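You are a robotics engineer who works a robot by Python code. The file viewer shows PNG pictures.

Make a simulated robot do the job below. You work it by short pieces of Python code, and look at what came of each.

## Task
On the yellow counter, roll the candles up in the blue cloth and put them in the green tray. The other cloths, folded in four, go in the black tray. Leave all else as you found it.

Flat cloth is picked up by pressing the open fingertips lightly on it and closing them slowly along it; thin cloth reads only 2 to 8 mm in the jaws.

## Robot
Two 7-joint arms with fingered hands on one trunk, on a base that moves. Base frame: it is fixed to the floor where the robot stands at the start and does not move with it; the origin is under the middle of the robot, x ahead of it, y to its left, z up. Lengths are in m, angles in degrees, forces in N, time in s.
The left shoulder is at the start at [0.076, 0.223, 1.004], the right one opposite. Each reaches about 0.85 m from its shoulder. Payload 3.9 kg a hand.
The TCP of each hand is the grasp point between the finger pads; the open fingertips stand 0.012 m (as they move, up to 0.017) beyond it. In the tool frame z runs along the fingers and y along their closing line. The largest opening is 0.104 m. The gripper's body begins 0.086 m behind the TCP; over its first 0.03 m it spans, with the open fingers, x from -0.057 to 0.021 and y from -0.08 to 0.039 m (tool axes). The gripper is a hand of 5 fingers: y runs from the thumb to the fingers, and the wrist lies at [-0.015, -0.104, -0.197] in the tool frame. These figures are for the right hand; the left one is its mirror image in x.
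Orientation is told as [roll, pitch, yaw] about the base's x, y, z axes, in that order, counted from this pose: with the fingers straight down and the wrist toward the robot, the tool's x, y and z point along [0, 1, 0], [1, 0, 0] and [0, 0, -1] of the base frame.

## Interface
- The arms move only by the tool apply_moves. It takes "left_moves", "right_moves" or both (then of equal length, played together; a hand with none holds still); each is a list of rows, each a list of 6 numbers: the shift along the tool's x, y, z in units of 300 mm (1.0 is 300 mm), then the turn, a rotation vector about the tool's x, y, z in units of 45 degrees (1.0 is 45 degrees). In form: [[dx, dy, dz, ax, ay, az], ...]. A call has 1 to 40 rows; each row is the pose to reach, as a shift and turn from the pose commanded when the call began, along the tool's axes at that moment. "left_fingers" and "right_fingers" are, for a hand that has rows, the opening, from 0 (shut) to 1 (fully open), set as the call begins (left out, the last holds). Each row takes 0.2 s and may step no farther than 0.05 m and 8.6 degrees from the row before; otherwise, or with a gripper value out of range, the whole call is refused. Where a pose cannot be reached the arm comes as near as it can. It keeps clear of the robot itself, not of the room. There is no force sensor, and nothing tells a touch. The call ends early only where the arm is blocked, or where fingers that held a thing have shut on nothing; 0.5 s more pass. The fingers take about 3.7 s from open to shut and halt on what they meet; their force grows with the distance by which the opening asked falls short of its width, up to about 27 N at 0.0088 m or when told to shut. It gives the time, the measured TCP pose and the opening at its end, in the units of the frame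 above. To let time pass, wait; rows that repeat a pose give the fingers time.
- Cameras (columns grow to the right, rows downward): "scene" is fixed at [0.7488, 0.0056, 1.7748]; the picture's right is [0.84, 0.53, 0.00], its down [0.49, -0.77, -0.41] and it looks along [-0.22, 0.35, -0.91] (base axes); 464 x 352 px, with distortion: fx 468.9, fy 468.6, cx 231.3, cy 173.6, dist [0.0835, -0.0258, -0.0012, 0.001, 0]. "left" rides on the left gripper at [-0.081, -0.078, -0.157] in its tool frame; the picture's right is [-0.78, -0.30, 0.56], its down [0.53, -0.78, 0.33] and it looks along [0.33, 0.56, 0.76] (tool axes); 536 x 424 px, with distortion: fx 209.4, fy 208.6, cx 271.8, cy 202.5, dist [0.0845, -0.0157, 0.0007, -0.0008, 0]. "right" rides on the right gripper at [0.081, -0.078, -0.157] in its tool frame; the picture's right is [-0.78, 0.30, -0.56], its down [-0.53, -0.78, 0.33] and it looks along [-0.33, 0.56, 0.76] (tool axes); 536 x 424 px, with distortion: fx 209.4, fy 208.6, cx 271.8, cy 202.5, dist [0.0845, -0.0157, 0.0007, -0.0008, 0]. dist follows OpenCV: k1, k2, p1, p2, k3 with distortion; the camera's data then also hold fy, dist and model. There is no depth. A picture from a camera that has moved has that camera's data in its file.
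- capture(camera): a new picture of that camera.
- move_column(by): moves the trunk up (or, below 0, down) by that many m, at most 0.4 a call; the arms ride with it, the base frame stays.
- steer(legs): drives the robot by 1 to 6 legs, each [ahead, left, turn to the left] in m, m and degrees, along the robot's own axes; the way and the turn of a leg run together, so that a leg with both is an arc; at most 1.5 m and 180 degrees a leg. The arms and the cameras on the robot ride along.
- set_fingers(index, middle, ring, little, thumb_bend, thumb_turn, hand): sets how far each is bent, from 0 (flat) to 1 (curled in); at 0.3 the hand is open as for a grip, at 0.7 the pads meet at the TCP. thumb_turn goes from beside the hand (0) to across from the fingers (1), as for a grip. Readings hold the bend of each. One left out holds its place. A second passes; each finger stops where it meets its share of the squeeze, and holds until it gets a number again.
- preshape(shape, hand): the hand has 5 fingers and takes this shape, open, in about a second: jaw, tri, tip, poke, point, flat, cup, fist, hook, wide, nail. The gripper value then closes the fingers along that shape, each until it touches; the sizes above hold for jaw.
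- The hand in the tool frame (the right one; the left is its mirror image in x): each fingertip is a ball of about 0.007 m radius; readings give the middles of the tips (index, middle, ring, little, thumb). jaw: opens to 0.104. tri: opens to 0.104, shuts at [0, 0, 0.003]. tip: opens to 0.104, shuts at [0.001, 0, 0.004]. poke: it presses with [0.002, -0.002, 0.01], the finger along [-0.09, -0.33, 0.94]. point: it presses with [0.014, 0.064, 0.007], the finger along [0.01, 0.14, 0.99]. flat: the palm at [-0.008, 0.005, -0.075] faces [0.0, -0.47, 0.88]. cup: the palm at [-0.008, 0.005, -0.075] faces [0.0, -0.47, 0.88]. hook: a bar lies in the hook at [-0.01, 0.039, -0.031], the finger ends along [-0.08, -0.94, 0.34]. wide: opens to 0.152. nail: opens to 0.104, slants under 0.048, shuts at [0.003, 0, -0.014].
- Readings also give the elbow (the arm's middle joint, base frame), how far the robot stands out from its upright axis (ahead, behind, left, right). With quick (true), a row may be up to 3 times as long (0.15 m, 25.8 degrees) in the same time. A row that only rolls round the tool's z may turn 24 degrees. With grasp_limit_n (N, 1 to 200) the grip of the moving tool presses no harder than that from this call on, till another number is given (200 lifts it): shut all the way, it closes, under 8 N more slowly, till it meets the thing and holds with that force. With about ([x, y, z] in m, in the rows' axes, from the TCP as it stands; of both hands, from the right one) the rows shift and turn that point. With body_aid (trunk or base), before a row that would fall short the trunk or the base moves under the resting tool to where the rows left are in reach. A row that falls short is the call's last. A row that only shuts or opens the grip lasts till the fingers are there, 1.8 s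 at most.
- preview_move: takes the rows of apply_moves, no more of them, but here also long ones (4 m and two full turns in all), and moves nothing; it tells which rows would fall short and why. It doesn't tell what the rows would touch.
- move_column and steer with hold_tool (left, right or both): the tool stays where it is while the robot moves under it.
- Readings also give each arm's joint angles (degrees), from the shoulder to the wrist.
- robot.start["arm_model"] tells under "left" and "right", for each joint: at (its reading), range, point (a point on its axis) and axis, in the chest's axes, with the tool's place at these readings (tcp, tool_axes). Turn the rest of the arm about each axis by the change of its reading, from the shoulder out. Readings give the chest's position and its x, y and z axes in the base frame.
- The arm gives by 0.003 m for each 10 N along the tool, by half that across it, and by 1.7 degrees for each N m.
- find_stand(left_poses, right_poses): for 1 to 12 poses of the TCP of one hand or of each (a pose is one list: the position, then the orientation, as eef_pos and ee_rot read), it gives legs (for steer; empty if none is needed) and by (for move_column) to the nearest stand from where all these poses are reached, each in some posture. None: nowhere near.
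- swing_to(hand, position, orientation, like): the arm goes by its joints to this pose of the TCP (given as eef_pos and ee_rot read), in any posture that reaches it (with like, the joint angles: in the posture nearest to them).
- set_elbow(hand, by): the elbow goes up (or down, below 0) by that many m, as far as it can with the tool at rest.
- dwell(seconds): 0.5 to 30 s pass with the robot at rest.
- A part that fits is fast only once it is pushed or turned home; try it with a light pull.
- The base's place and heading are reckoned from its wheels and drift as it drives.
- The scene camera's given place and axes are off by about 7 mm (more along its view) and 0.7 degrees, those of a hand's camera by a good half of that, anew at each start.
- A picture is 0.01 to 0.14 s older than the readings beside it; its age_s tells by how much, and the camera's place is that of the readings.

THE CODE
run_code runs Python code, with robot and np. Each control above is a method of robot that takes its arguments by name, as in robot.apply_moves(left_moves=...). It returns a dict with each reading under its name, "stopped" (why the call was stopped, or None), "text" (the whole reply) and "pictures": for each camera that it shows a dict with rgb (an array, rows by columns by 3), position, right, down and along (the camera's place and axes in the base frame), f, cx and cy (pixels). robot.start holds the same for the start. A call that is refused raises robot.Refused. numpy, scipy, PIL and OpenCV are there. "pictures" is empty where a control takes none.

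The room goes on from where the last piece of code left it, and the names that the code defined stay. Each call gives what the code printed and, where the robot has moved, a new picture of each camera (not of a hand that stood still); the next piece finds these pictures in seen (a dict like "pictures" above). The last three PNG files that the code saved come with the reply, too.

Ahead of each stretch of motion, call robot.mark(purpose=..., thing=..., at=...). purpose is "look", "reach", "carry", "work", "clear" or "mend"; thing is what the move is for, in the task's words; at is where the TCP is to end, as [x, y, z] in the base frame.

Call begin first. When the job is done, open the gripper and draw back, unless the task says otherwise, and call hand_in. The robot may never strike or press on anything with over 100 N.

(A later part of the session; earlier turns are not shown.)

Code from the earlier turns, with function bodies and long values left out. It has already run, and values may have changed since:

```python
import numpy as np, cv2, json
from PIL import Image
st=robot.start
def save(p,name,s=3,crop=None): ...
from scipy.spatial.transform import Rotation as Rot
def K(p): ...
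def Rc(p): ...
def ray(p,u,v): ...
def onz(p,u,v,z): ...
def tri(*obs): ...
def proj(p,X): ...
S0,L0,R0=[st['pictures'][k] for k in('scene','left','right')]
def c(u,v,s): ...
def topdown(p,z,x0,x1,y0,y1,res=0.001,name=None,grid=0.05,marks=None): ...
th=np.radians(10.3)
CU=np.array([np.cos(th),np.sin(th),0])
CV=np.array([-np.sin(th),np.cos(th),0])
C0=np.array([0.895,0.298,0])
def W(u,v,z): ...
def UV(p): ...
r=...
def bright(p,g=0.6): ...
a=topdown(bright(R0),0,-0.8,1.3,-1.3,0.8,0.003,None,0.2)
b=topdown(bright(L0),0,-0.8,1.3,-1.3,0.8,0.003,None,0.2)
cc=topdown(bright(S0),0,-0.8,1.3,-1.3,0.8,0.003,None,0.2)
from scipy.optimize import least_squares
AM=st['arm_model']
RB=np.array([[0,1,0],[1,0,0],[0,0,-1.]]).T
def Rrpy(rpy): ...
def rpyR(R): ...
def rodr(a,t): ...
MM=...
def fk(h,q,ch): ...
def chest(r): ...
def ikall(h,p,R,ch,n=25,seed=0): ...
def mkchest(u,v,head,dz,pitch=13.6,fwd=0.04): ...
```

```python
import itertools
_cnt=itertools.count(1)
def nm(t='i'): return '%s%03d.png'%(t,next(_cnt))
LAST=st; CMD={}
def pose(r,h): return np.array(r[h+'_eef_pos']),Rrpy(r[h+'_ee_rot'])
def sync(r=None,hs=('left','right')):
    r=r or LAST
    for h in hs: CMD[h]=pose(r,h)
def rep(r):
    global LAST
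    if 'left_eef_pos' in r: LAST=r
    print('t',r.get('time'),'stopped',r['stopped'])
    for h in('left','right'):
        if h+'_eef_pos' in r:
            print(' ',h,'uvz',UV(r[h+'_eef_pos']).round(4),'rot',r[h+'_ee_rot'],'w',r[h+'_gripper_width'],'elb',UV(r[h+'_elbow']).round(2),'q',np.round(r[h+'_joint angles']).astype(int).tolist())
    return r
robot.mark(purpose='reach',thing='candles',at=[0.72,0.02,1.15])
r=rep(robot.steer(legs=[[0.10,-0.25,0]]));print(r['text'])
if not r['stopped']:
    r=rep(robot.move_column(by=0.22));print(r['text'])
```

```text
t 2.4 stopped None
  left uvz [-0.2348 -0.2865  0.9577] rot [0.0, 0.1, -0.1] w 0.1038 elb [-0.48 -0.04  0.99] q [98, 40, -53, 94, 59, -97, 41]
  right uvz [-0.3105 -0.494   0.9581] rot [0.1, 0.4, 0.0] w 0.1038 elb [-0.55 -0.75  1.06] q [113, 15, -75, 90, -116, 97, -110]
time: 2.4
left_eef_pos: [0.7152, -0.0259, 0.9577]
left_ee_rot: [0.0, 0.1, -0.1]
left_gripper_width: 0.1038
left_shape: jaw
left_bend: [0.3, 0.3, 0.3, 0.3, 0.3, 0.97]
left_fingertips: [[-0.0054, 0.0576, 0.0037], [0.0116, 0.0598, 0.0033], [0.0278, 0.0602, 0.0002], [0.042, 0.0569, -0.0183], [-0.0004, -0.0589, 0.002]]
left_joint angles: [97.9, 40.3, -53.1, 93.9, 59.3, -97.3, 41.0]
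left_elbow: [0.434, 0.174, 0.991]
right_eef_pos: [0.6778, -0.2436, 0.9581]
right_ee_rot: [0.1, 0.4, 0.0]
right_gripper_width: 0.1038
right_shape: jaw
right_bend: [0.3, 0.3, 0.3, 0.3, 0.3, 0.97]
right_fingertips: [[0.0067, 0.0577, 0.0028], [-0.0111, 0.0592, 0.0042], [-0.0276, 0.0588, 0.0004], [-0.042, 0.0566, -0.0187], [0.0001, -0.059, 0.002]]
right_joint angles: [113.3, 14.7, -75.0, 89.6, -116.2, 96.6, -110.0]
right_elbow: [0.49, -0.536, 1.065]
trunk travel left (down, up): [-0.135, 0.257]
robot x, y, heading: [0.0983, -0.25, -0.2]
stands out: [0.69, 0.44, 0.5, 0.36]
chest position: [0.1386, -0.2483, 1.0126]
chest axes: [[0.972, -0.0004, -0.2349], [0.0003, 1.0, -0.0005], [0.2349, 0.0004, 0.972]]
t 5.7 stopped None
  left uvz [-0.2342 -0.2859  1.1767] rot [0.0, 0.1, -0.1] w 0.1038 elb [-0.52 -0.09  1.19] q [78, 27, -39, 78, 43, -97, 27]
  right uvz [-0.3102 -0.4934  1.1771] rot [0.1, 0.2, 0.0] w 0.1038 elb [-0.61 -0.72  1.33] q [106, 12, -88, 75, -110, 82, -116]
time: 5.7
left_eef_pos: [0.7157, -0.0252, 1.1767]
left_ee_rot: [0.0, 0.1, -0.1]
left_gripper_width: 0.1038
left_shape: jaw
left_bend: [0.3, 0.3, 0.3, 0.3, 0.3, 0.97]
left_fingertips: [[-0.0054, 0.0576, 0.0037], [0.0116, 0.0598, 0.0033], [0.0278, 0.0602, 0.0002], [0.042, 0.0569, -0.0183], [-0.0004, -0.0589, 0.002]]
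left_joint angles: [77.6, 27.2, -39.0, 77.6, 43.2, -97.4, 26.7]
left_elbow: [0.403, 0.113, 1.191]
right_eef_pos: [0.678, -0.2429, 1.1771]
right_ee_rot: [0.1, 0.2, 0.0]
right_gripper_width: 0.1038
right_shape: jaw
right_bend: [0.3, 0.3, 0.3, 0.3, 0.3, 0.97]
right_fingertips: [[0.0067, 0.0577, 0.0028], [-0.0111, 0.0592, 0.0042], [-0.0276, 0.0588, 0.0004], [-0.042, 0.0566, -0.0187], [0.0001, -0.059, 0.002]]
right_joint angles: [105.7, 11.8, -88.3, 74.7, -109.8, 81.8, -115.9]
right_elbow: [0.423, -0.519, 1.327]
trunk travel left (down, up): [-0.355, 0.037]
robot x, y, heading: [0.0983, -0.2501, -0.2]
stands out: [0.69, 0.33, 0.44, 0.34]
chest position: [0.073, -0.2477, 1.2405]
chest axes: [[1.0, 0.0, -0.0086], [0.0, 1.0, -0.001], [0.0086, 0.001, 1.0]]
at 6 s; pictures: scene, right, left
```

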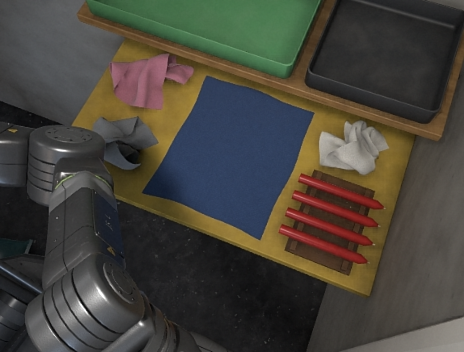

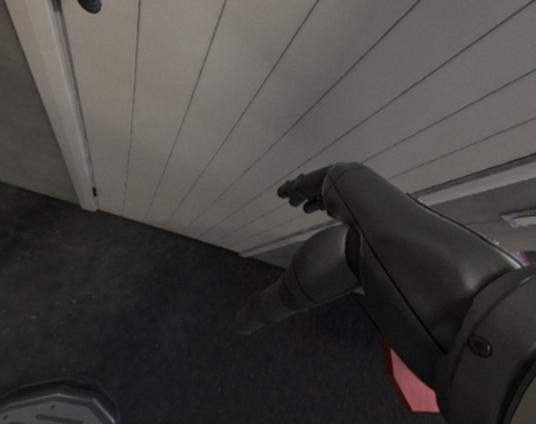

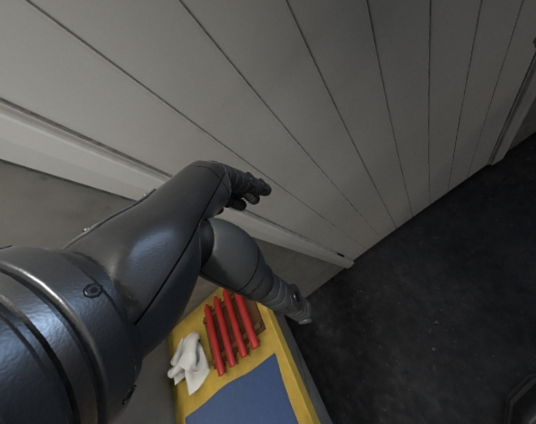

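```python
def projP(p,P):
    cc=(P-p['position'])@Rc(p).T
    xn=cc[:,0]/cc[:,2];yn=cc[:,1]/cc[:,2];r2=xn**2+yn**2;k1,k2,p1,p2,k3=p['dist']
    f=1+k1*r2+k2*r2**2
    u=(xn*f+2*p1*xn*yn+p2*(r2+2*xn**2))*p['f']+p['cx'];v=(yn*f+p1*(r2+2*yn**2)+2*p2*xn*yn)*p['fy']+p['cy']
    bad=(cc[:,2]<0.01)|(r2>3.2);u[bad]=-10;v[bad]=-10
    return u,v
def top(p,z,u0=-0.82,u1=0.02,v0=-0.06,v1=0.46,res=0.0006,grid=0.05,marks=None,out=True,g=0.8):
    us=np.arange(u0,u1,res);vs=np.arange(v1,v0,-res);U,V=np.meshgrid(us,vs)
    P=C0+U.reshape(-1,1)*CU+V.reshape(-1,1)*CV+np.array([0,0,z])
    u,v=projP(p,P)
    im=cv2.remap(p['rgb'],u.reshape(U.shape).astype('f4'),v.reshape(U.shape).astype('f4'),cv2.INTER_CUBIC)
    im=np.ascontiguousarray((255*(im/255.)**g).astype('u1'))
    if grid:
        ov=im.copy();gu=np.arange(np.ceil(u0/grid-1e-6)*grid,u1,grid);gv=np.arange(np.ceil(v0/grid-1e-6)*grid,v1,grid)
        for gx in gu: a=int(round((gx-u0)/res));cv2.line(ov,(a,0),(a,im.shape[0]),(255,255,255),1)
        for gy in gv: a=int(round((v1-gy)/res));cv2.line(ov,(0,a),(im.shape[1],a),(255,255,255),1)
        im=cv2.addWeighted(ov,0.18,im,0.82,0)
        for gx in gu: a=int(round((gx-u0)/res));cv2.putText(im,'%.2f'%gx,(a-20,12),0,0.42,(0,255,255),1)
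        for gy in gv: a=int(round((v1-gy)/res));cv2.putText(im,'%.2f'%gy,(0,a+4),0,0.42,(0,255,255),1)
    if marks is not None:
        for m in marks: cv2.circle(im,(int((m[0]-u0)/res),int((v1-m[1])/res)),4,(255,0,255),1)
    if out: Image.fromarray(im).save(nm('top'))
    return im
def show(p,s=2.5,crop=None,g=0.8,out=True):
    im=p['rgb']
    if crop: im=im[crop[1]:crop[3],crop[0]:crop[2]]
    im=cv2.resize(im,None,fx=s,fy=s,interpolation=cv2.INTER_CUBIC);im=(255*(im/255.)**g).astype('u1')
    if out: Image.fromarray(im).save(nm('im'))
    return im
S1,L1,R1=seen['scene'],seen['left'],seen['right']
top(S1,0.79);show(L1,5,(140,260,360,424));
print('red',onz(R1,410,410,0),onz(R1,388,345,0),onz(R1,410,410,0.4))
ch=chest(LAST)
for h,sg in(('left',1),('right',-1)):
    sol=ikall(h,np.array([0.098+0.38,-0.25+sg*0.25,1.0]),Rrpy([0,0,0]),ch,24);sol.sort(key=lambda s:s[1][2])
    for q,e in sol: print(h,e.round(2),q.round(0))
```

```text
red [ 0.6339 -2.5447  0.    ] [ 0.9983 -2.2858  0.    ] [ 0.6238 -1.8303  0.4   ]
left [0.22 0.06 0.94] [  16.   14.    3.  137.   16. -115.   10.]
left [ 0.25 -0.15  0.97] [ 25. -23.  23. 137. 163. 115. 144.]
left [0.21 0.23 1.06] [ 25.  53. -23. 137.  39. -95.  48.]
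left [0.21 0.25 1.1 ] [ 31.  60. -32. 137.  42. -89.  54.]
left [0.22 0.27 1.13] [ 40.  65. -43. 137.  44. -84.  60.]
left [0.22 0.27 1.15] [ 45.  67. -50. 137.  45. -82.  62.]
left [0.22 0.27 1.15] [  47.   68.  -52.  137. -135.   81. -118.]
left [0.22 0.28 1.17] [ 55.  70. -61. 137.  46. -79.  65.]
left [0.22 0.28 1.18] [ 59.  70. -65. 137.  46. -78.  66.]
left [0.22 0.28 1.2 ] [ 68.  72. -76. 137.  46. -75.  69.]
left [0.23 0.28 1.21] [ 74.  72. -82. 137.  46. -74.  70.]
left [0.23 0.28 1.21] [ 77.  72. -86. 137.  47. -73.  71.]
left [0.23 0.28 1.25] [  97.   71. -108.  137.   47.  -68.   76.]
left [0.26 0.23 1.38] [ -42.  127.   22.  137. -137.   48.  -81.]
left [0.28 0.18 1.43] [-36. 141.  11. 137.  35. -39. 116.]
right [ 0.25 -0.36  0.97] [  25.  -22.   23.  137.  -16. -115.  -35.]
right [ 0.21 -0.74  1.07] [  25.   55.  -24.  137. -139.   93. -131.]
right [ 0.22 -0.77  1.15] [ 43.  67. -48. 137.  45. -82.  61.]
right [ 0.22 -0.78  1.2 ] [  68.   72.  -76.  137. -134.   75. -112.]
right [ 0.23 -0.78  1.22] [  79.   73.  -88.  137. -133.   72. -109.]
right [ 0.23 -0.78  1.23] [  87.   72.  -96.  137. -133.   70. -107.]
right [ 0.23 -0.78  1.24] [  91.   72. -100.  137. -133.   69. -106.]
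right [ 0.25 -0.76  1.33] [ 129.   63. -145.  137.   46.  -56.   88.]
right [ 0.25 -0.76  1.33] [ -51.  118.   35.  137. -134.   56.  -92.]
right [ 0.28 -0.65  1.45] [-35. 146.   7. 137.  30. -35. 124.]
at 6 s; pictures: top001.png, im002.png
```

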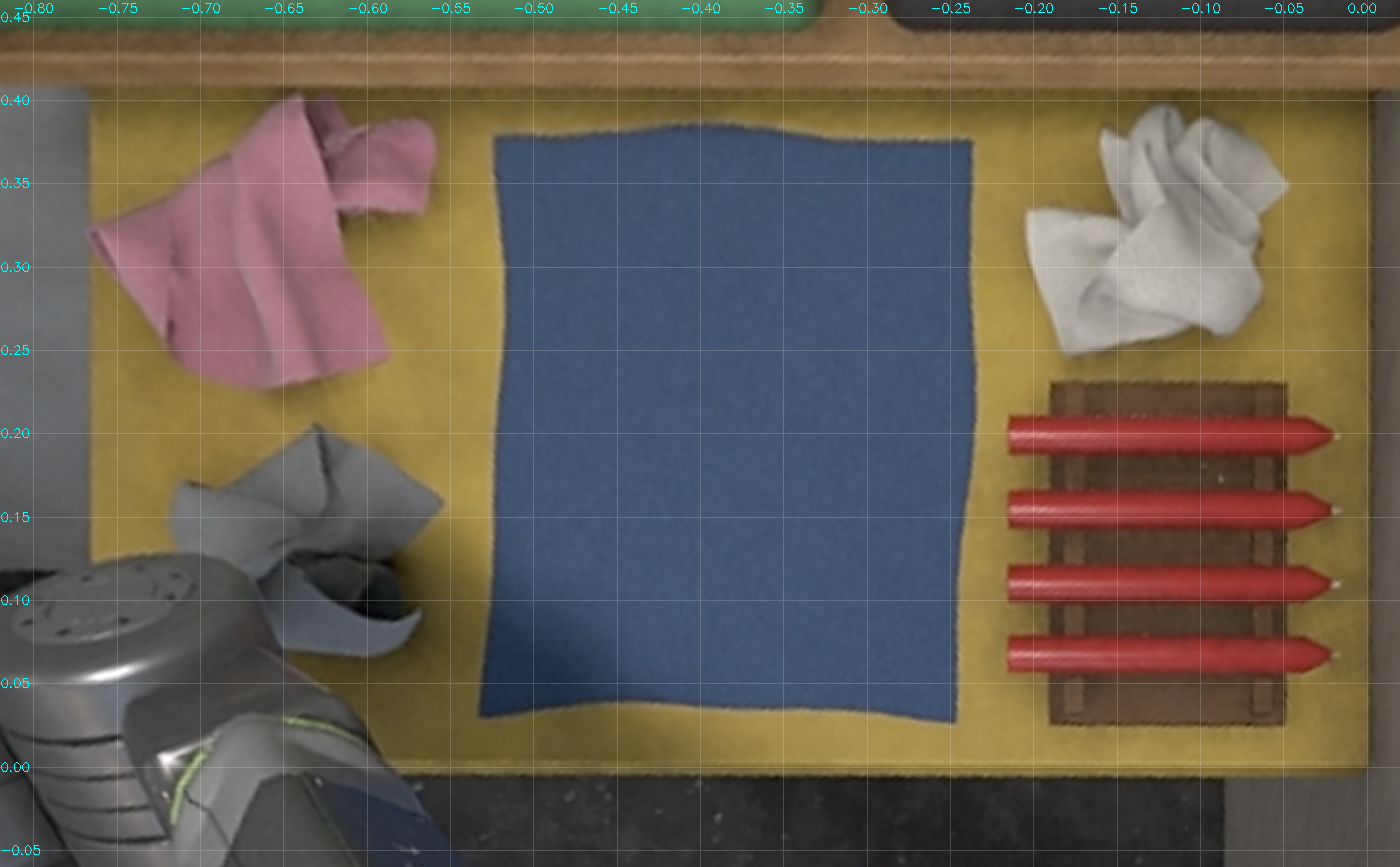

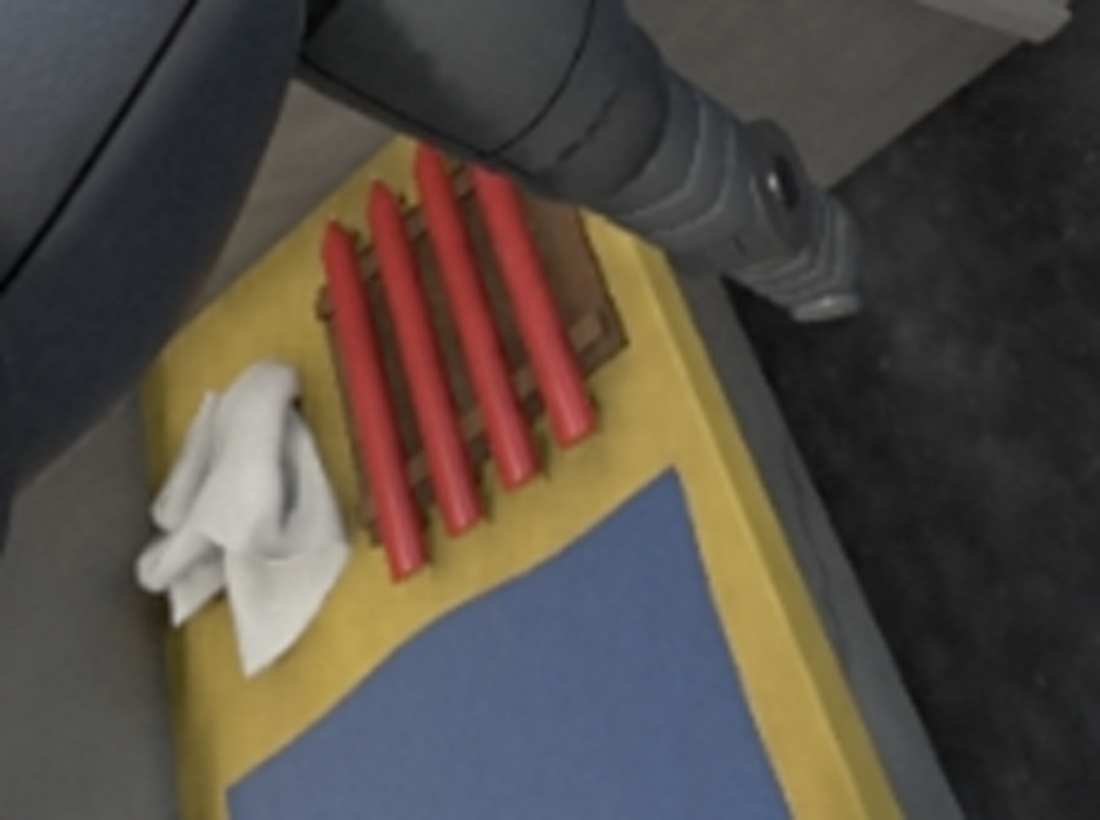

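```python
from scipy.spatial.transform import Slerp
from scipy.ndimage import gaussian_filter1d
def rowof(h,p,R):
    p0,R0_=CMD[h]
    return list(R0_.T@(p-p0)/0.3)+list(np.degrees(Rot.from_matrix(R0_.T@R).as_rotvec())/45)
def dense(start,wps,v,w):
    # wps: (p,R[,speed factor]); returns time stamps in rows
    P=[start[0]];Rs=[start[1]];T=[0.]
    for wp in wps:
        p,R=wp[0],wp[1];k=wp[2] if len(wp)>2 else 1
        d=np.linalg.norm(p-P[-1]);a=np.degrees(Rot.from_matrix(Rs[-1].T@R).magnitude())
        T.append(T[-1]+max(d/(v*k),a/(w*k),0.05));P.append(p);Rs.append(R)
    return np.array(T),np.array(P),Rs
def plan(paths,v=0.035,w=6.5,smooth=0.6,hold=0):
    D={h:dense(CMD[h],wp,v,w) for h,wp in paths.items()}
    if len(D)==2:
        a,b=D['left'][0],D['right'][0]
        if len(a)==len(b):
            T=np.r_[0,np.cumsum(np.maximum(np.diff(a),np.diff(b)))];D={h:(T,)+D[h][1:] for h in D}
    tot=max(D[h][0][-1] for h in D);pad=1.5*smooth
    n=int(np.ceil(tot+2*pad*0.6));out={}
    for h,(T,P,Rs) in D.items():
        T=T*tot/T[-1];tt=np.arange(-5,tot+5,0.05);tc=np.clip(tt,0,T[-1])
        pp=np.stack([np.interp(tc,T,P[:,i]) for i in range(3)],1)
        qq=Slerp(T,Rot.from_matrix(np.array(Rs)))(tc).as_quat()
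        for i in range(1,len(qq)):
            if qq[i]@qq[i-1]<0: qq[i]*=-1
        if smooth>0: pp=gaussian_filter1d(pp,smooth/0.05,axis=0,mode='nearest');qq=gaussian_filter1d(qq,smooth/0.05,axis=0,mode='nearest')
        ts=np.linspace(-pad*0.6,tot+pad*0.6,n+1)[1:]
        idx=np.clip(np.round((ts+5)/0.05).astype(int),0,len(tt)-1)
        L=[(pp[i],Rot.from_quat(qq[i]).as_matrix()) for i in idx];L[-1]=(P[-1],Rs[-1])
        out[h]=L+[L[-1]]*hold
    return out
def run(seq,lf=None,rf=None,prev=False,quiet=False,**kw):
    n=len(next(iter(seq.values())));i=0;r=None
    while i<n:
        j=min(n,i+40);a={h+'_moves':[rowof(h,*x) for x in seq[h][i:j]] for h in seq}
        if prev:
            r=robot.preview_move(**a);print(n,'rows',r['text'].split('fingertips')[0][:600]);return r
        if i==0:
            if lf is not None:a['left_fingers']=float(lf)
            if rf is not None:a['right_fingers']=float(rf)
        r=robot.apply_moves(**a,**kw)
        for h in seq: CMD[h]=seq[h][j-1]
        err={h:np.linalg.norm(np.array(r[h+'_eef_pos'])-CMD[h][0]) for h in seq}
        if r['stopped'] or max(err.values())>0.012:
            print('!!',r['stopped'],err,r['text'][:500]);rep(r);sync(r,tuple(seq));raise RuntimeError('short')
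        i=j
    global LAST;LAST=r
    if not quiet: rep(r)
    return r
def go(left=None,right=None,lf=None,rf=None,v=0.035,w=6.5,smooth=0.6,hold=0,**kw):
    paths={h:p for h,p in(('left',left),('right',right)) if p is not None}
    return run(plan(paths,v,w,smooth,hold),lf,rf,**kw)
sync()
bx,by_=0.0983,-0.2501
pl=np.array([bx+0.40,by_+0.24,0.96]);pr=np.array([bx+0.40,by_-0.22,0.96])
go(left=[(pl,Rrpy([0,0,0]))],prev=True)
robot.mark(purpose='reach',thing='candles',at=list(pr))
go(left=[(pl,Rrpy([0,0,0]))])
try:
    r=rep(robot.swing_to(hand='right',position=list(pr),orientation=[0,0,0],like=[15,25,-8,130,25,-100,20]));print(r['text'][:300])
except robot.Refused as e: print('refused',e)
```

```text
10 rows every row is in reach
left 
t 8.9 stopped None
  left uvz [-0.4467 -0.2332  0.962 ] rot [-0.1, 0.1, -0.1] w 0.1038 elb [-0.68  0.06  1.07] q [27, 54, -34, 132, 34, -87, 51]
  right uvz [-0.3105 -0.4933  1.178 ] rot [0.1, 0.2, 0.0] w 0.1038 elb [-0.61 -0.72  1.33] q [106, 12, -88, 74, -110, 82, -116]
t 13.4 stopped None
  left uvz [-0.4479 -0.2337  0.9628] rot [-0.1, 0.0, -0.1] w 0.1038 elb [-0.68  0.06  1.07] q [28, 54, -34, 132, 35, -87, 52]
  right uvz [-0.5277 -0.6846  0.9593] rot [0.0, -0.1, -0.2] w 0.1038 elb [-0.85 -0.83  1.  ] q [19, 39, -22, 132, 26, -96, 40]
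time: 13.4
left_eef_pos: [0.4961, -0.012, 0.9628]
left_ee_rot: [-0.1, 0.0, -0.1]
left_gripper_width: 0.1038
left_shape: jaw
left_bend: [0.3, 0.3, 0.3, 0.3, 0.3, 0.97]
left_fingertips: [[-0.0054, 0.0576, 0.0037], [0.0116, 0.0598, 0.0033], [0.0278, 0.0602, 0.0002], [0.042, 0.0569, -0.0183], [-0.0004,
at 13 s; pictures: scene, right, left
```

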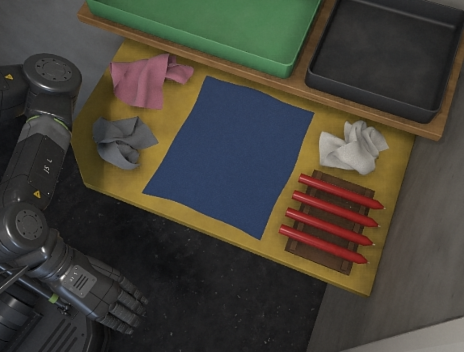

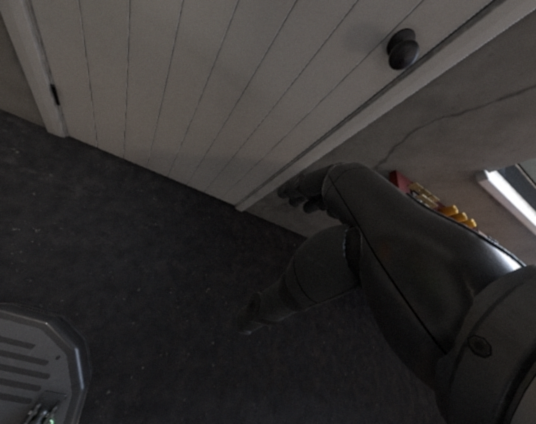

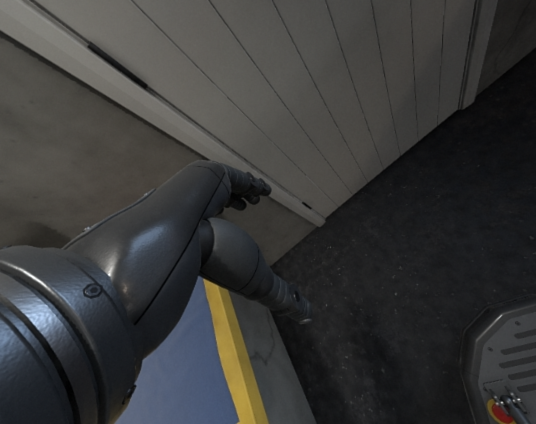

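```python
def track(h,q,ch,targets,steps=12):
    q=np.array(q,float);out=[]
    for (p,R) in targets:
        p0,R0_,_=fk(h,q,ch);sl=Slerp([0,1],Rot.from_matrix([R0_,R]))
        for s in np.linspace(0,1,steps+1)[1:]:
            pt=p0+(p-p0)*s;Rt=sl(s).as_matrix()
            for it in range(3):
                a,b,_=fk(h,q,ch);e=np.r_[pt-a,Rot.from_matrix(Rt@b.T).as_rotvec()]
                J=np.zeros((6,7))
                for i in range(7):
                    d=np.zeros(7);d[i]=0.05;a2,b2,_=fk(h,q+d,ch);J[:,i]=np.r_[a2-a,Rot.from_matrix(b2@b.T).as_rotvec()]/0.05
                q=q+np.linalg.pinv(J,1e-4)@e
        out.append((q.copy(),fk(h,q,ch)[2]))
    return out
print(LAST['chest position'],LAST['stands out'])
for (u,v,hd) in [(-0.54,-0.36,100.3),(-0.56,-0.36,95),(-0.58,-0.35,88)]:
    ch=mkchest(u,v,hd,0.228,0.5,-0.025);print(u,v,hd)
    R=Rrpy([0,0,100.3])
    tg=[(-0.13,0.06,0.88),(-0.13,0.06,0.81),(-0.13,0.19,0.81),(-0.39,0.1,0.81),(-0.27,0.03,0.8),(-0.27,0.25,0.8),(-0.15,0.3,1.2)]
    q0=LAST['right_joint angles'];print('  start elbow',UV(fk('right',q0,ch)[2][3]).round(2))
    for t,(q,pts) in zip(tg,track('right',q0,ch,[(W(*t),R) for t in tg])): print('  ',t,UV(pts[3]).round(2),q.round(0))
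```

```text
[0.0698, -0.2486, 1.2411] [0.48, 0.33, 0.56, 0.5]
-0.54 -0.36 100.3
  start elbow [-0.12 -0.25  1.  ]
   (-0.13, 0.06, 0.88) [-0.05 -0.34  1.05] [ -3.  56.  -1. 109.  45. -61.  19.]
   (-0.13, 0.06, 0.81) [-0.07 -0.34  1.03] [ -4.  50.  -6. 101.  40. -53.  15.]
   (-0.13, 0.19, 0.81) [-0.12 -0.22  1.02] [ 26.  39. -18.  73.  40. -54.   3.]
   (-0.39, 0.1, 0.81) [-0.21 -0.25  0.94] [ 15.  20. -31. 104.   5. -75.  34.]
   (-0.27, 0.03, 0.8) [-0.12 -0.34  0.98] [ -3.  39. -18. 115.  16. -64.  33.]
   (-0.27, 0.25, 0.8) [-0.2  -0.15  1.  ] [ 37.  22. -27.  65.  24. -56.  15.]
   (-0.15, 0.3, 1.2) [-0.17 -0.06  1.23] [ 85.  28. -24.  47.  36. -89.  -4.]
-0.56 -0.36 95
  start elbow [-0.13 -0.29  1.  ]
   (-0.13, 0.06, 0.88) [-0.08 -0.34  1.04] [  9.  52.  -9. 103.  46. -63.  12.]
   (-0.13, 0.06, 0.81) [-0.1  -0.35  1.02] [  7.  47. -12.  95.  43. -54.   8.]
   (-0.13, 0.19, 0.81) [-0.15 -0.22  1.02] [ 34.  34. -22.  64.  42. -53.  -4.]
   (-0.39, 0.1, 0.81) [-0.23 -0.26  0.95] [ 18.  18. -33. 100.   7. -73.  31.]
   (-0.27, 0.03, 0.8) [-0.14 -0.35  0.98] [  3.  37. -22. 111.  20. -63.  27.]
   (-0.27, 0.25, 0.8) [-0.23 -0.16  1.02] [ 42.  18. -30.  56.  26. -53.  10.]
   (-0.15, 0.3, 1.2) [-0.2  -0.07  1.27] [ 92.  21. -27.  29.  37. -82. -11.]
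-0.58 -0.35 88
  start elbow [-0.14 -0.33  1.  ]
   (-0.13, 0.06, 0.88) [-0.11 -0.34  1.03] [ 20.  47. -17.  96.  47. -64.   4.]
   (-0.13, 0.06, 0.81) [-0.13 -0.35  1.01] [ 17.  43. -19.  88.  45. -55.   0.]
   (-0.13, 0.19, 0.81) [-0.18 -0.21  1.03] [ 42.  27. -26.  54.  44. -52. -12.]
   (-0.39, 0.1, 0.81) [-0.25 -0.28  0.95] [ 22.  16. -36.  97.  10. -71.  27.]
   (-0.27, 0.03, 0.8) [-0.17 -0.36  0.97] [ 10.  35. -27. 107.  23. -63.  21.]
   (-0.27, 0.25, 0.8) [-0.25 -0.16  1.03] [ 47.  12. -33.  47.  29. -50.   3.]
   (-0.15, 0.3, 1.2) [-0.28 -0.1   1.37] [110.   5. -29. -13.  39. -64. -26.]
at 13 s; pictures: none, as the robot has not moved
```

```python
def arcleg(u,v,hd):
    x,y,h0=LAST['robot x, y, heading'];d=(W(u,v,0)-np.array([x,y,0]))[:2];t=np.radians(hd-h0)
    d=Rot.from_euler('z',-h0,degrees=True).as_matrix()[:2,:2]@d
    if abs(t)<1e-3: return [float(d[0]),float(d[1]),0.]
    M=np.array([[np.sin(t),-(1-np.cos(t))],[1-np.cos(t),np.sin(t)]])/t
    a=np.linalg.solve(M,d);return [float(a[0]),float(a[1]),float(hd-h0)]
leg=arcleg(-0.56,-0.35,95);print(leg)
robot.mark(purpose='reach',thing='candles',at=list(W(-0.30,0.03,0.96)))
r=rep(robot.steer(legs=[leg]));print(r['robot x, y, heading'],UV(r['robot x, y, heading'][:2]+[0]),r['stands out']);sync()
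```

```text
[0.3205766974560832, -0.1764151456071947, 95.2]
t 17.9 stopped None
  left uvz [-0.7678  0.0747  0.963 ] rot [-0.1, 0.0, 95.7] w 0.1038 elb [-1.03 -0.19  1.07] q [28, 54, -34, 132, 35, -87, 52]
  right uvz [-0.3111  0.0421  0.9597] rot [-0.1, -0.2, 95.8] w 0.1038 elb [-0.13 -0.26  1.  ] q [19, 39, -22, 132, 26, -96, 40]
[0.404, -0.1395, 96.0] [-0.5613 -0.3427  0.    ] [0.48, 0.33, 0.56, 0.5]
at 18 s; pictures: scene, right, left
```

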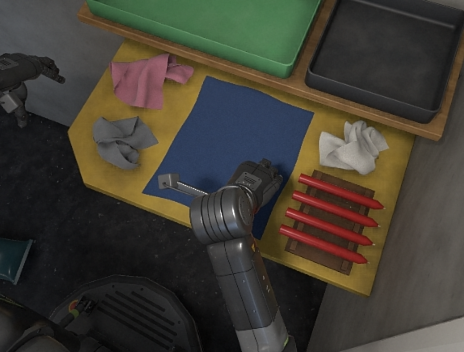

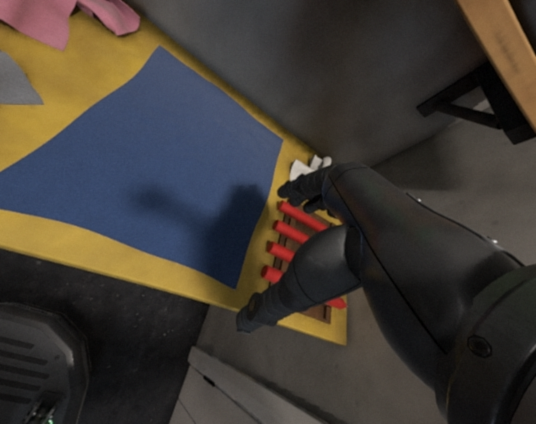

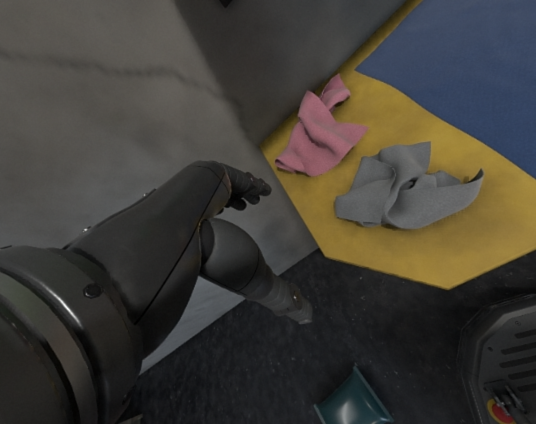

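```python
S2,L2,R2=seen['scene'],seen['left'],seen['right'];RD2=LAST
show(R2,3);show(L2,3);show(S2,3);
print(onz(S2,15,260,0.03))
```

```text
[-0.1606 -0.0581  0.03  ]
at 18 s; pictures: im003.png, im004.png, im005.png
```

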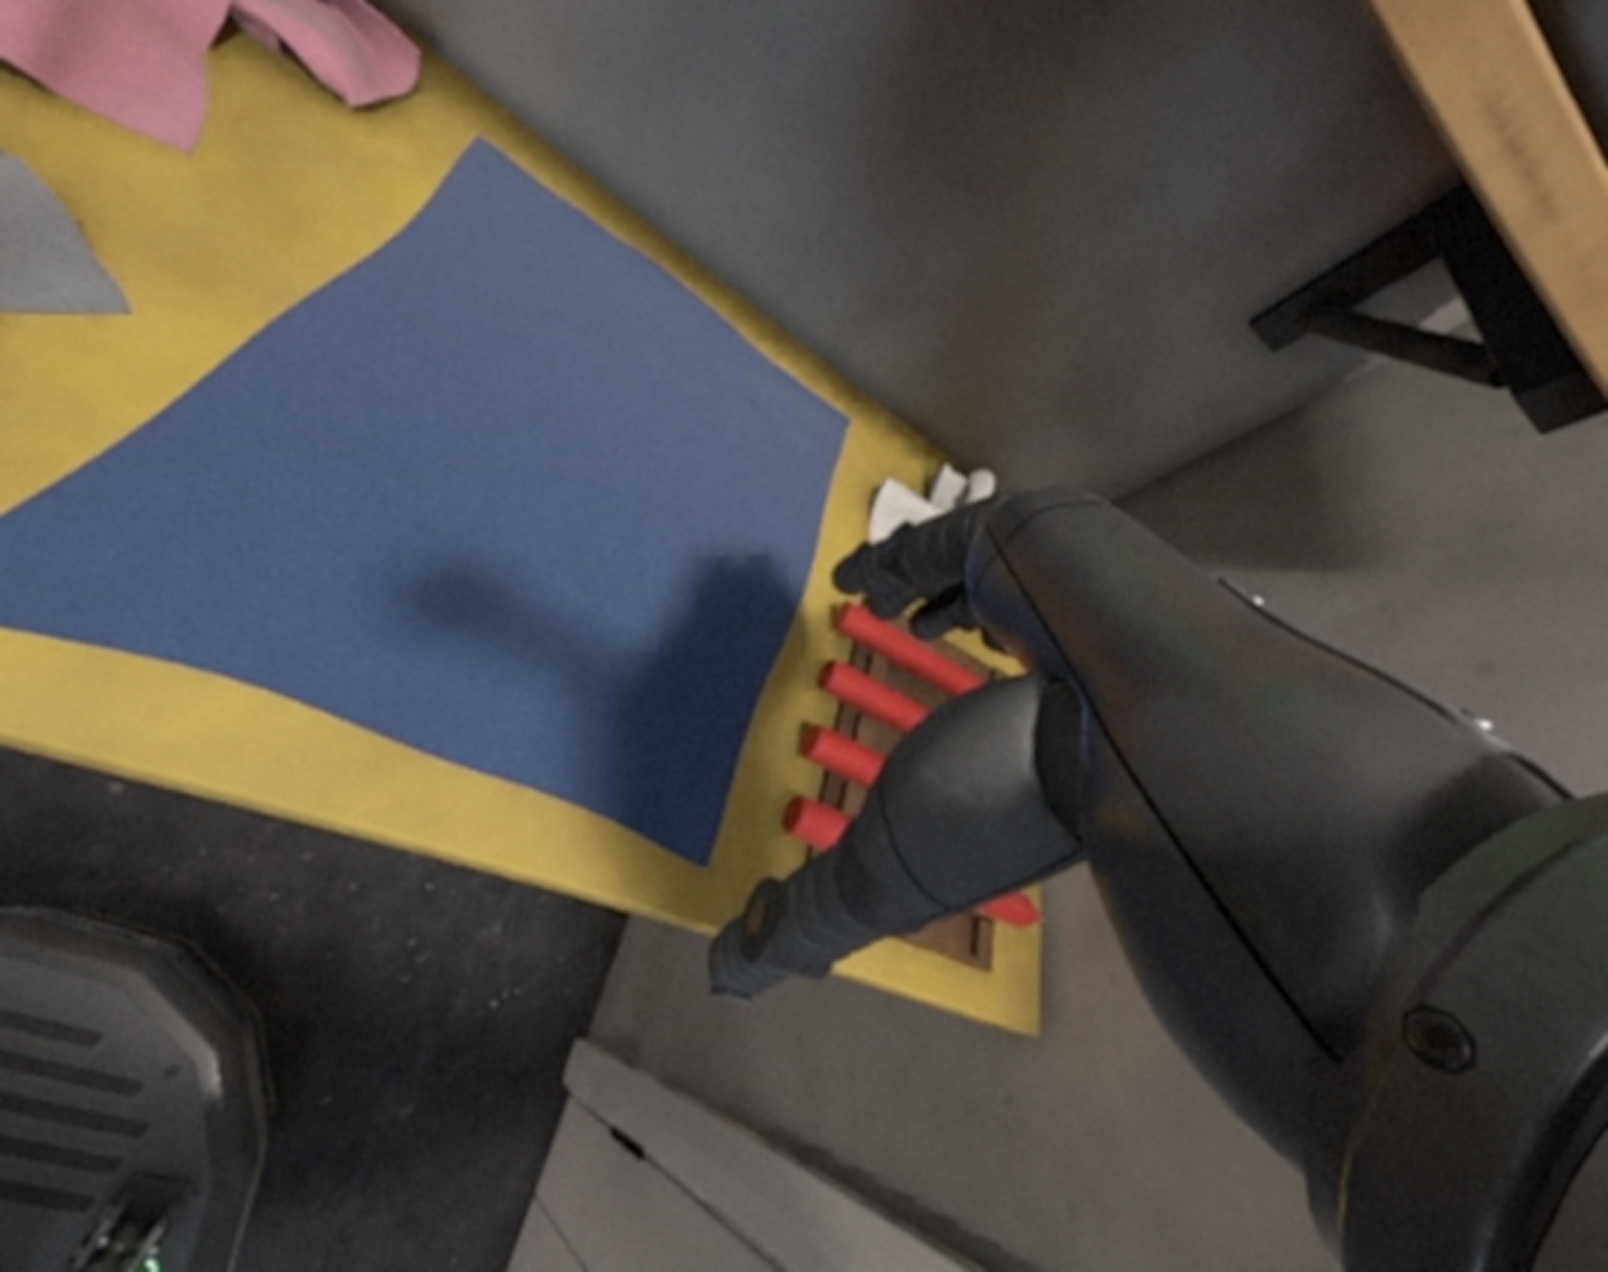

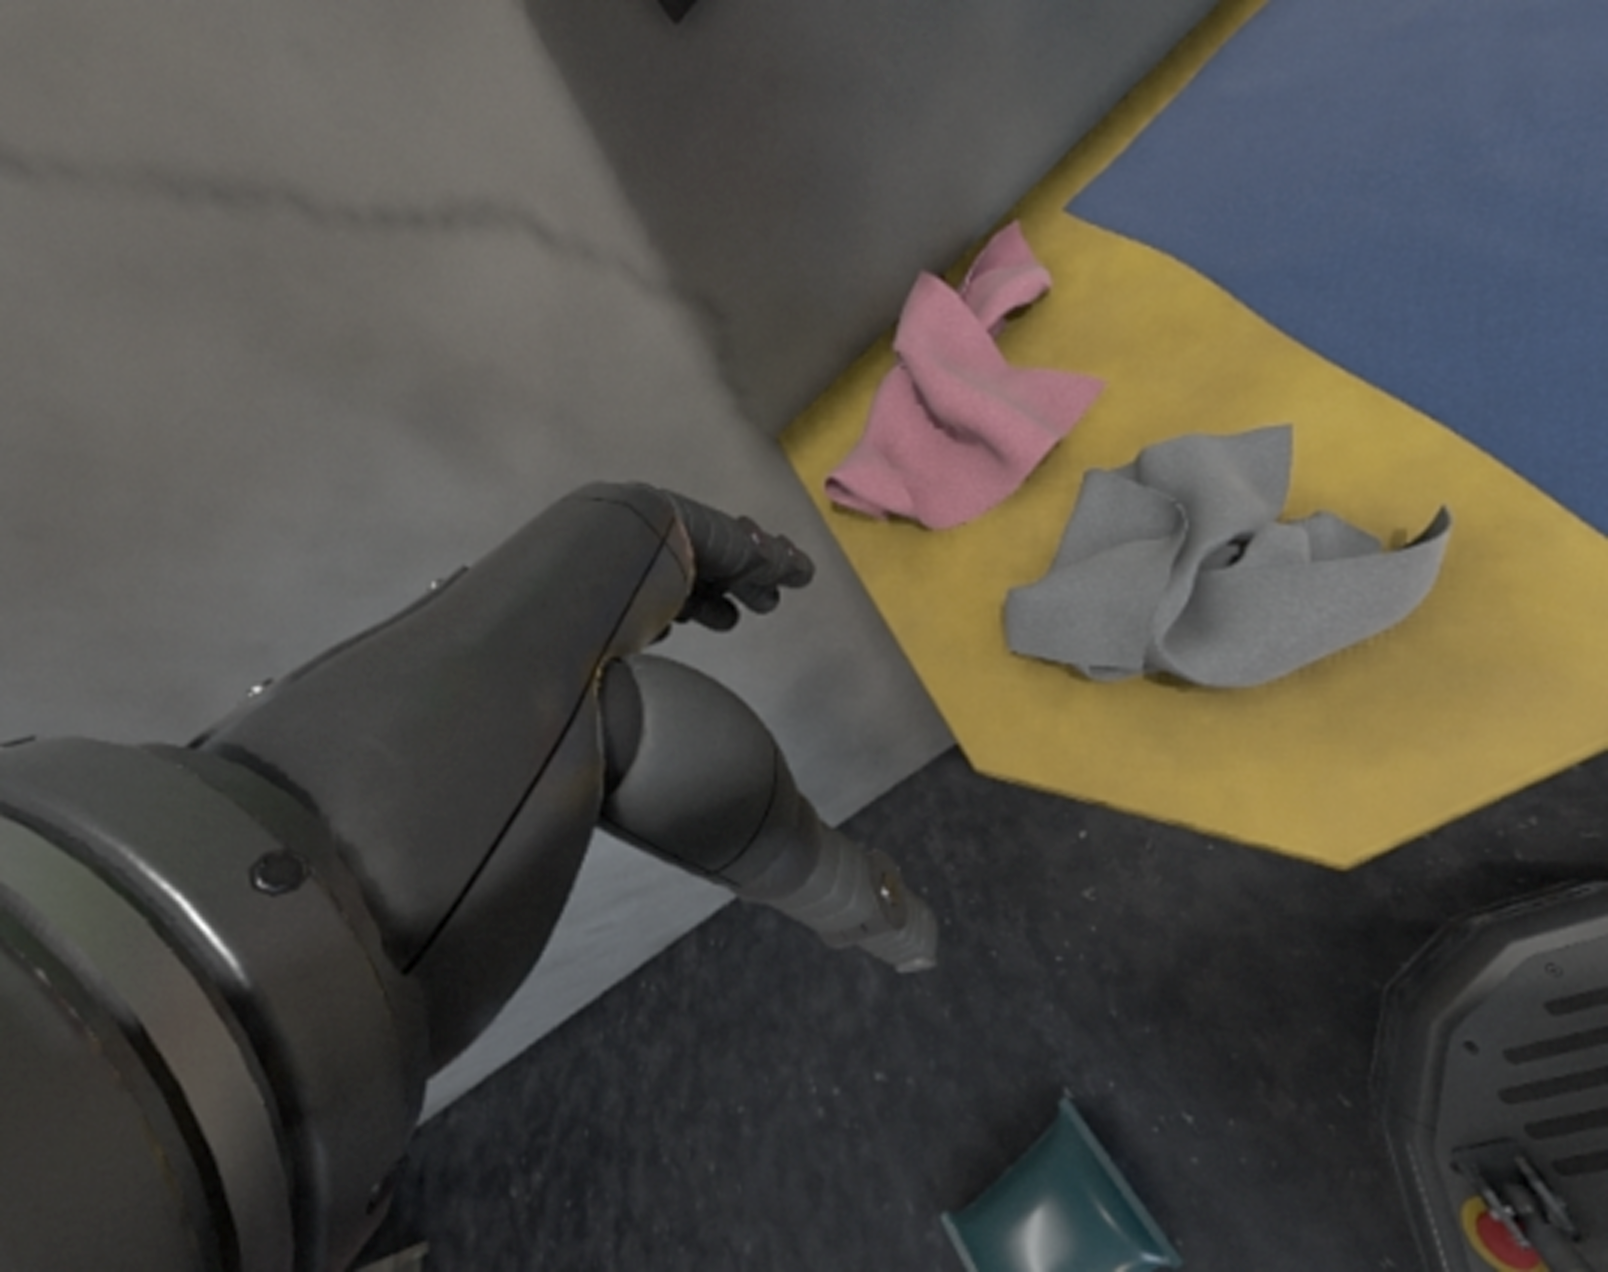

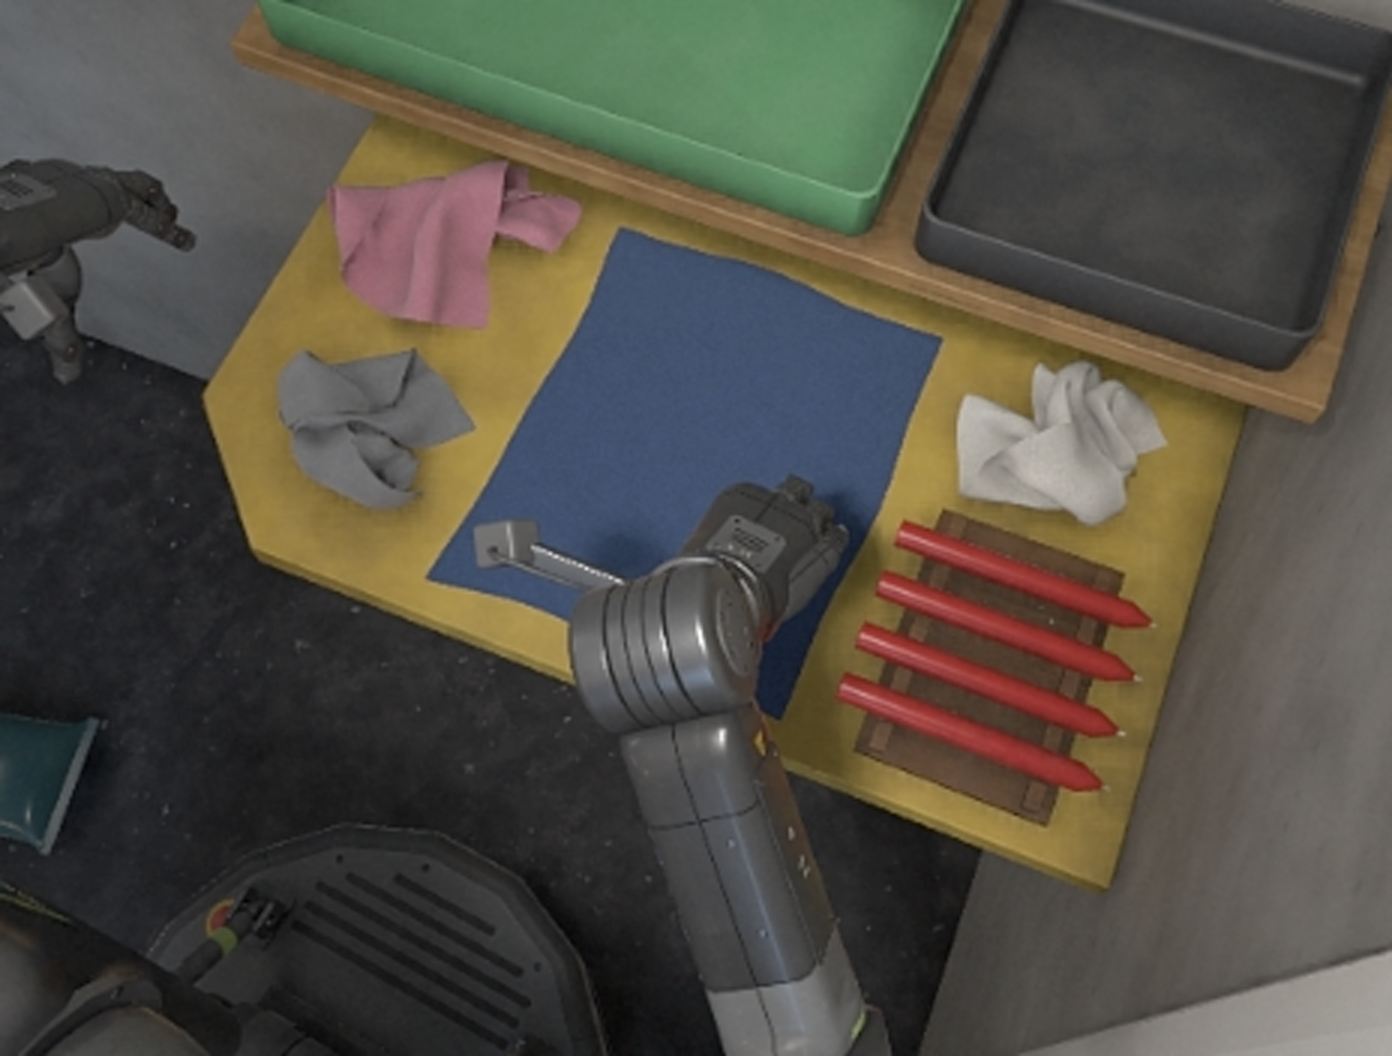

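```python
print('bag',tri((S2,*c(104,722,3)),(L2,*c(1065,1092,3))),tri((S2,*c(45,853,3)),(L2,*c(1178,1265,3))))
# observations: (view, camera, point, u, v) ; views after the drive only
OBS=[]
def ob(p,cam,name,u,v,s=3,o=(0,0),wt=1): uu,vv=c(u,v,s);OBS.append((p,cam,name,uu+o[0],vv+o[1],wt))
for n_,a in dict(bFL=(620,228),bFR=(943,339),bNR=(781,719),bNL=(426,578),pk=(486,328),gr=(475,428),k1=(203,397),k2=(254,549),cn=(1111,878),c1=(841,686),c2=(860,635),c3=(880,583),c4=(899,533),rk=(1047,824),gtip=(422,495),wh=(965,394)).items(): ob(S2,'scene',n_,*a)
for n_,a in dict(bFL=(478,136),bFR=(850,421),bNR=(708,867),pk=(191,154),gr=(131,313),cn=(1040,1028),c1=(792,815),c2=(809,741),c3=(826,676),c4=(842,617),rk=(991,970),wh=(889,477)).items(): ob(R2,'right',n_,*a)
for n_,a in dict(bFL=(1063,209),pk=(1107,382),gr=(1292,425),k1=(974,768),k2=(1346,868),gtip=(1446,504)).items(): ob(L2,'left',n_,*a)
ONPLANE={'bFL':0.001,'bFR':0.001,'bNR':0.001,'bNL':0.001,'k1':-0.001,'k2':-0.001,'cn':-0.001}
CAL={k:np.zeros(6) for k in('scene','left','right')}
def fix(p,cam,x=None):
    x=CAL[cam] if x is None else x
    q=dict(p);R=Rc(p).T;R2_=R@Rot.from_rotvec(x[3:]).as_matrix()
    q['position']=p['position']+R@x[:3];q['right'],q['down'],q['along']=R2_.T;return q
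def ba(zprior=None):
    names=sorted({o[2] for o in OBS});P0=[]
    for n_ in names:
        o=[(a[0],a[3],a[4]) for a in OBS if a[2]==n_];P0.append(tri(*o)[0] if len(o)>1 else onz(*o[0],0.79))
    x0=np.r_[np.zeros(18),0.79,np.ravel(P0)]
    def f(x):
        cal=dict(scene=x[:6],left=x[6:12],right=x[12:18]);P=dict(zip(names,x[19:].reshape(-1,3)));r=[]
        for p,cam,n_,u,v,wt in OBS: r+=list((proj(fix(p,cam,cal[cam]),P[n_])[0]-[u,v])/0.5*wt)
        for n_,dz in ONPLANE.items():
            if n_ in P: r.append((P[n_][2]-x[18]-dz)/0.0007)
        r+=list(x[:3]/0.015)+list(x[3:6]/0.015)
        for k in(6,12): r+=list(x[k:k+3]/0.003)+list(x[k+3:k+6]/0.005)
        if zprior: r.append((x[18]-zprior[0])/zprior[1])
        return np.array(r)
    s=least_squares(f,x0,x_scale=0.01,loss='soft_l1');x=s.x
    CAL.update(scene=x[:6],left=x[6:12],right=x[12:18]);cov=np.linalg.inv(s.jac.T@s.jac)
    print('cost',s.cost,'z',x[18],'+-',cov[18,18]**.5,CAL)
    return x[18],dict(zip(names,x[19:].reshape(-1,3)))
ZC,PT=ba()
for k,v in PT.items(): print(k,UV(v))
```

```text
bag (array([-0.1356,  0.0267,  0.0797]), [0.011, 0.011]) (array([-0.0747, -0.1246,  0.0975]), [0.0089, 0.0089])
cost 7.0353731597461335 z 0.8006192463866115 +- 0.005553709319857214 {'scene': array([-0.0059, -0.0066,  0.0012, -0.0031, -0.0118, -0.014 ]), 'left': array([-0.0004,  0.0006, -0.0015,  0.0015, -0.0002,  0.0007]), 'right': array([ 0.    , -0.0001,  0.0018,  0.0037,  0.    ,  0.0048])}
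bFL [-0.5422  0.3628  0.8015]
bFR [-0.2587  0.365   0.8015]
bNL [-0.545   0.0202  0.8016]
bNR [-0.2618  0.0226  0.8016]
c1 [-0.2306  0.0576  0.8156]
c2 [-0.2316  0.0992  0.8154]
c3 [-0.2319  0.1414  0.8167]
c4 [-0.2325  0.1835  0.8191]
cn [-0.0169  0.0065  0.7998]
gr [-0.5674  0.1462  0.8027]
gtip [-0.5709  0.0746  0.8266]
k1 [-0.7763  0.0897  0.7997]
k2 [-0.6749 -0.0087  0.7996]
pk [-0.6002  0.2319  0.8017]
rk [-0.0677  0.0244  0.8061]
wh [-0.2257  0.3114  0.8239]
at 18 s; pictures: none, as the robot has not moved
```

```python
def setframe():
    global th,CU,CV,C0,YAW
    d=PT['cn']-PT['k2'];th=np.arctan2(d[1],d[0]);CU=np.array([np.cos(th),np.sin(th),0]);CV=np.array([-np.sin(th),np.cos(th),0]);C0=PT['cn']*[1,1,0];YAW=90+np.degrees(th)
setframe();print(YAW,C0)
for k,v in PT.items(): print(k,UV(v))
s,l,r_=fix(S2,'scene'),fix(L2,'left'),fix(R2,'right')
def onv(p,u,v,vv):
    o,d=ray(p,u,v);return o+d*(vv-UV(o)[1])/(d@CV)
for vv in(0.17,0.18,0.19,0.2,0.21):
    print(vv,'scene top',UV(onv(s,*c(1322,405,3),vv)),UV(onv(s,*c(235,45,3),vv)),'R top',UV(onv(r_,*c(1525,0,3),vv)),UV(onv(r_,*c(1608,170,3),vv)),'bot',UV(onv(r_,*c(1365,0,3),vv))[2],UV(onv(r_,*c(1608,405,3),vv))[2])
print('back',UV(onz(r_,*c(600,178,3),ZC)),UV(onz(l,*c(778,440,3),ZC)),UV(onz(l,*c(1220,0,3),ZC)))
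print('bracket',[UV(onv(r_,*c(*a,3),0.40)) for a in[(1250,322),(1275,350),(1440,250)]],UV(onv(l,*c(678,22,3),0.40)))
ims=[]
for h,p in(('right',r_),('left',l)):
    P,R=pose(RD2,h);T=P+np.array(RD2[h+'_fingertips'])@R.T;uv=proj(p,T);im=show(p,6,(200,150,350,350),0.6,False).copy()
    for a,t in zip(uv,T): cv2.circle(im,(int((a[0]-200+.5)*6),int((a[1]-150+.5)*6)),int(6*209*0.007/np.linalg.norm(t-p['position'])),(255,0,255),1)
    ims.append(im)
    print(h,proj(s,T)*3+1)
Image.fromarray(np.hstack(ims)).save(nm())
```

```text
101.62724158221629 [0.8772 0.3014 0.    ]
bFL [-0.5169  0.3683  0.8015]
bFR [-0.2334  0.364   0.8015]
bNL [-0.5276  0.0259  0.8016]
bNR [-0.2445  0.0218  0.8016]
c1 [-0.2125  0.0561  0.8156]
c2 [-0.2125  0.0976  0.8154]
c3 [-0.2119  0.1398  0.8167]
c4 [-0.2115  0.1819  0.8191]
cn [0.     0.     0.7998]
gr [-0.5471  0.1524  0.8027]
gtip [-0.5523  0.0809  0.8266]
k1 [-0.7573  0.1008  0.7997]
k2 [-0.6582 -0.      0.7996]
pk [-0.5779  0.2388  0.8017]
rk [-0.0504  0.019   0.8061]
wh [-0.2017  0.3096  0.8239]
0.17 scene top [-0.0341  0.17    1.1527] [-0.6428  0.17    1.1597] R top [-0.2735  0.17    1.1299] [-0.2268  0.17    1.1298] bot 1.1137512498315187 1.1127824567170566
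0.18 scene top [-0.0304  0.18    1.1382] [-0.6533  0.18    1.1453] R top [-0.268   0.18    1.1307] [-0.2189  0.18    1.1306] bot 1.1137132100946308 1.1126951532676972
0.19 scene top [-0.0267  0.19    1.1237] [-0.6637  0.19    1.131 ] R top [-0.2625  0.19    1.1315] [-0.211   0.19    1.1314] bot 1.1136751703577428 1.1126078498183378
0.2 scene top [-0.023   0.2     1.1091] [-0.6742  0.2     1.1166] R top [-0.2569  0.2     1.1323] [-0.2031  0.2     1.1321] bot 1.113637130620855 1.1125205463689785
0.21 scene top [-0.0193  0.21    1.0946] [-0.6847  0.21    1.1023] R top [-0.2514  0.21    1.1331] [-0.1952  0.21    1.1329] bot 1.113599090883967 1.112433242919619
back [-0.459   0.4108  0.8006] [-0.7551  0.4018  0.8006] [-0.3838  0.4083  0.8006]
bracket [array([-0.0821,  0.4   ,  1.0144]), array([-0.0526,  0.4   ,  1.0143]), array([-0.0548,  0.4   ,  1.0922])] [-0.6417  0.4     1.0134]
right [[763.0386 511.9354]
 [789.018  522.5922]
 [812.5309 531.6069]
 [834.1724 531.9879]
 [687.4642 671.1729]]
left [[182.6411 243.4719]
 [163.8049 231.0806]
 [142.9926 218.7268]
 [112.4431 197.4347]
 [ 69.5126 369.292 ]]
at 18 s; pictures: i006.png
```

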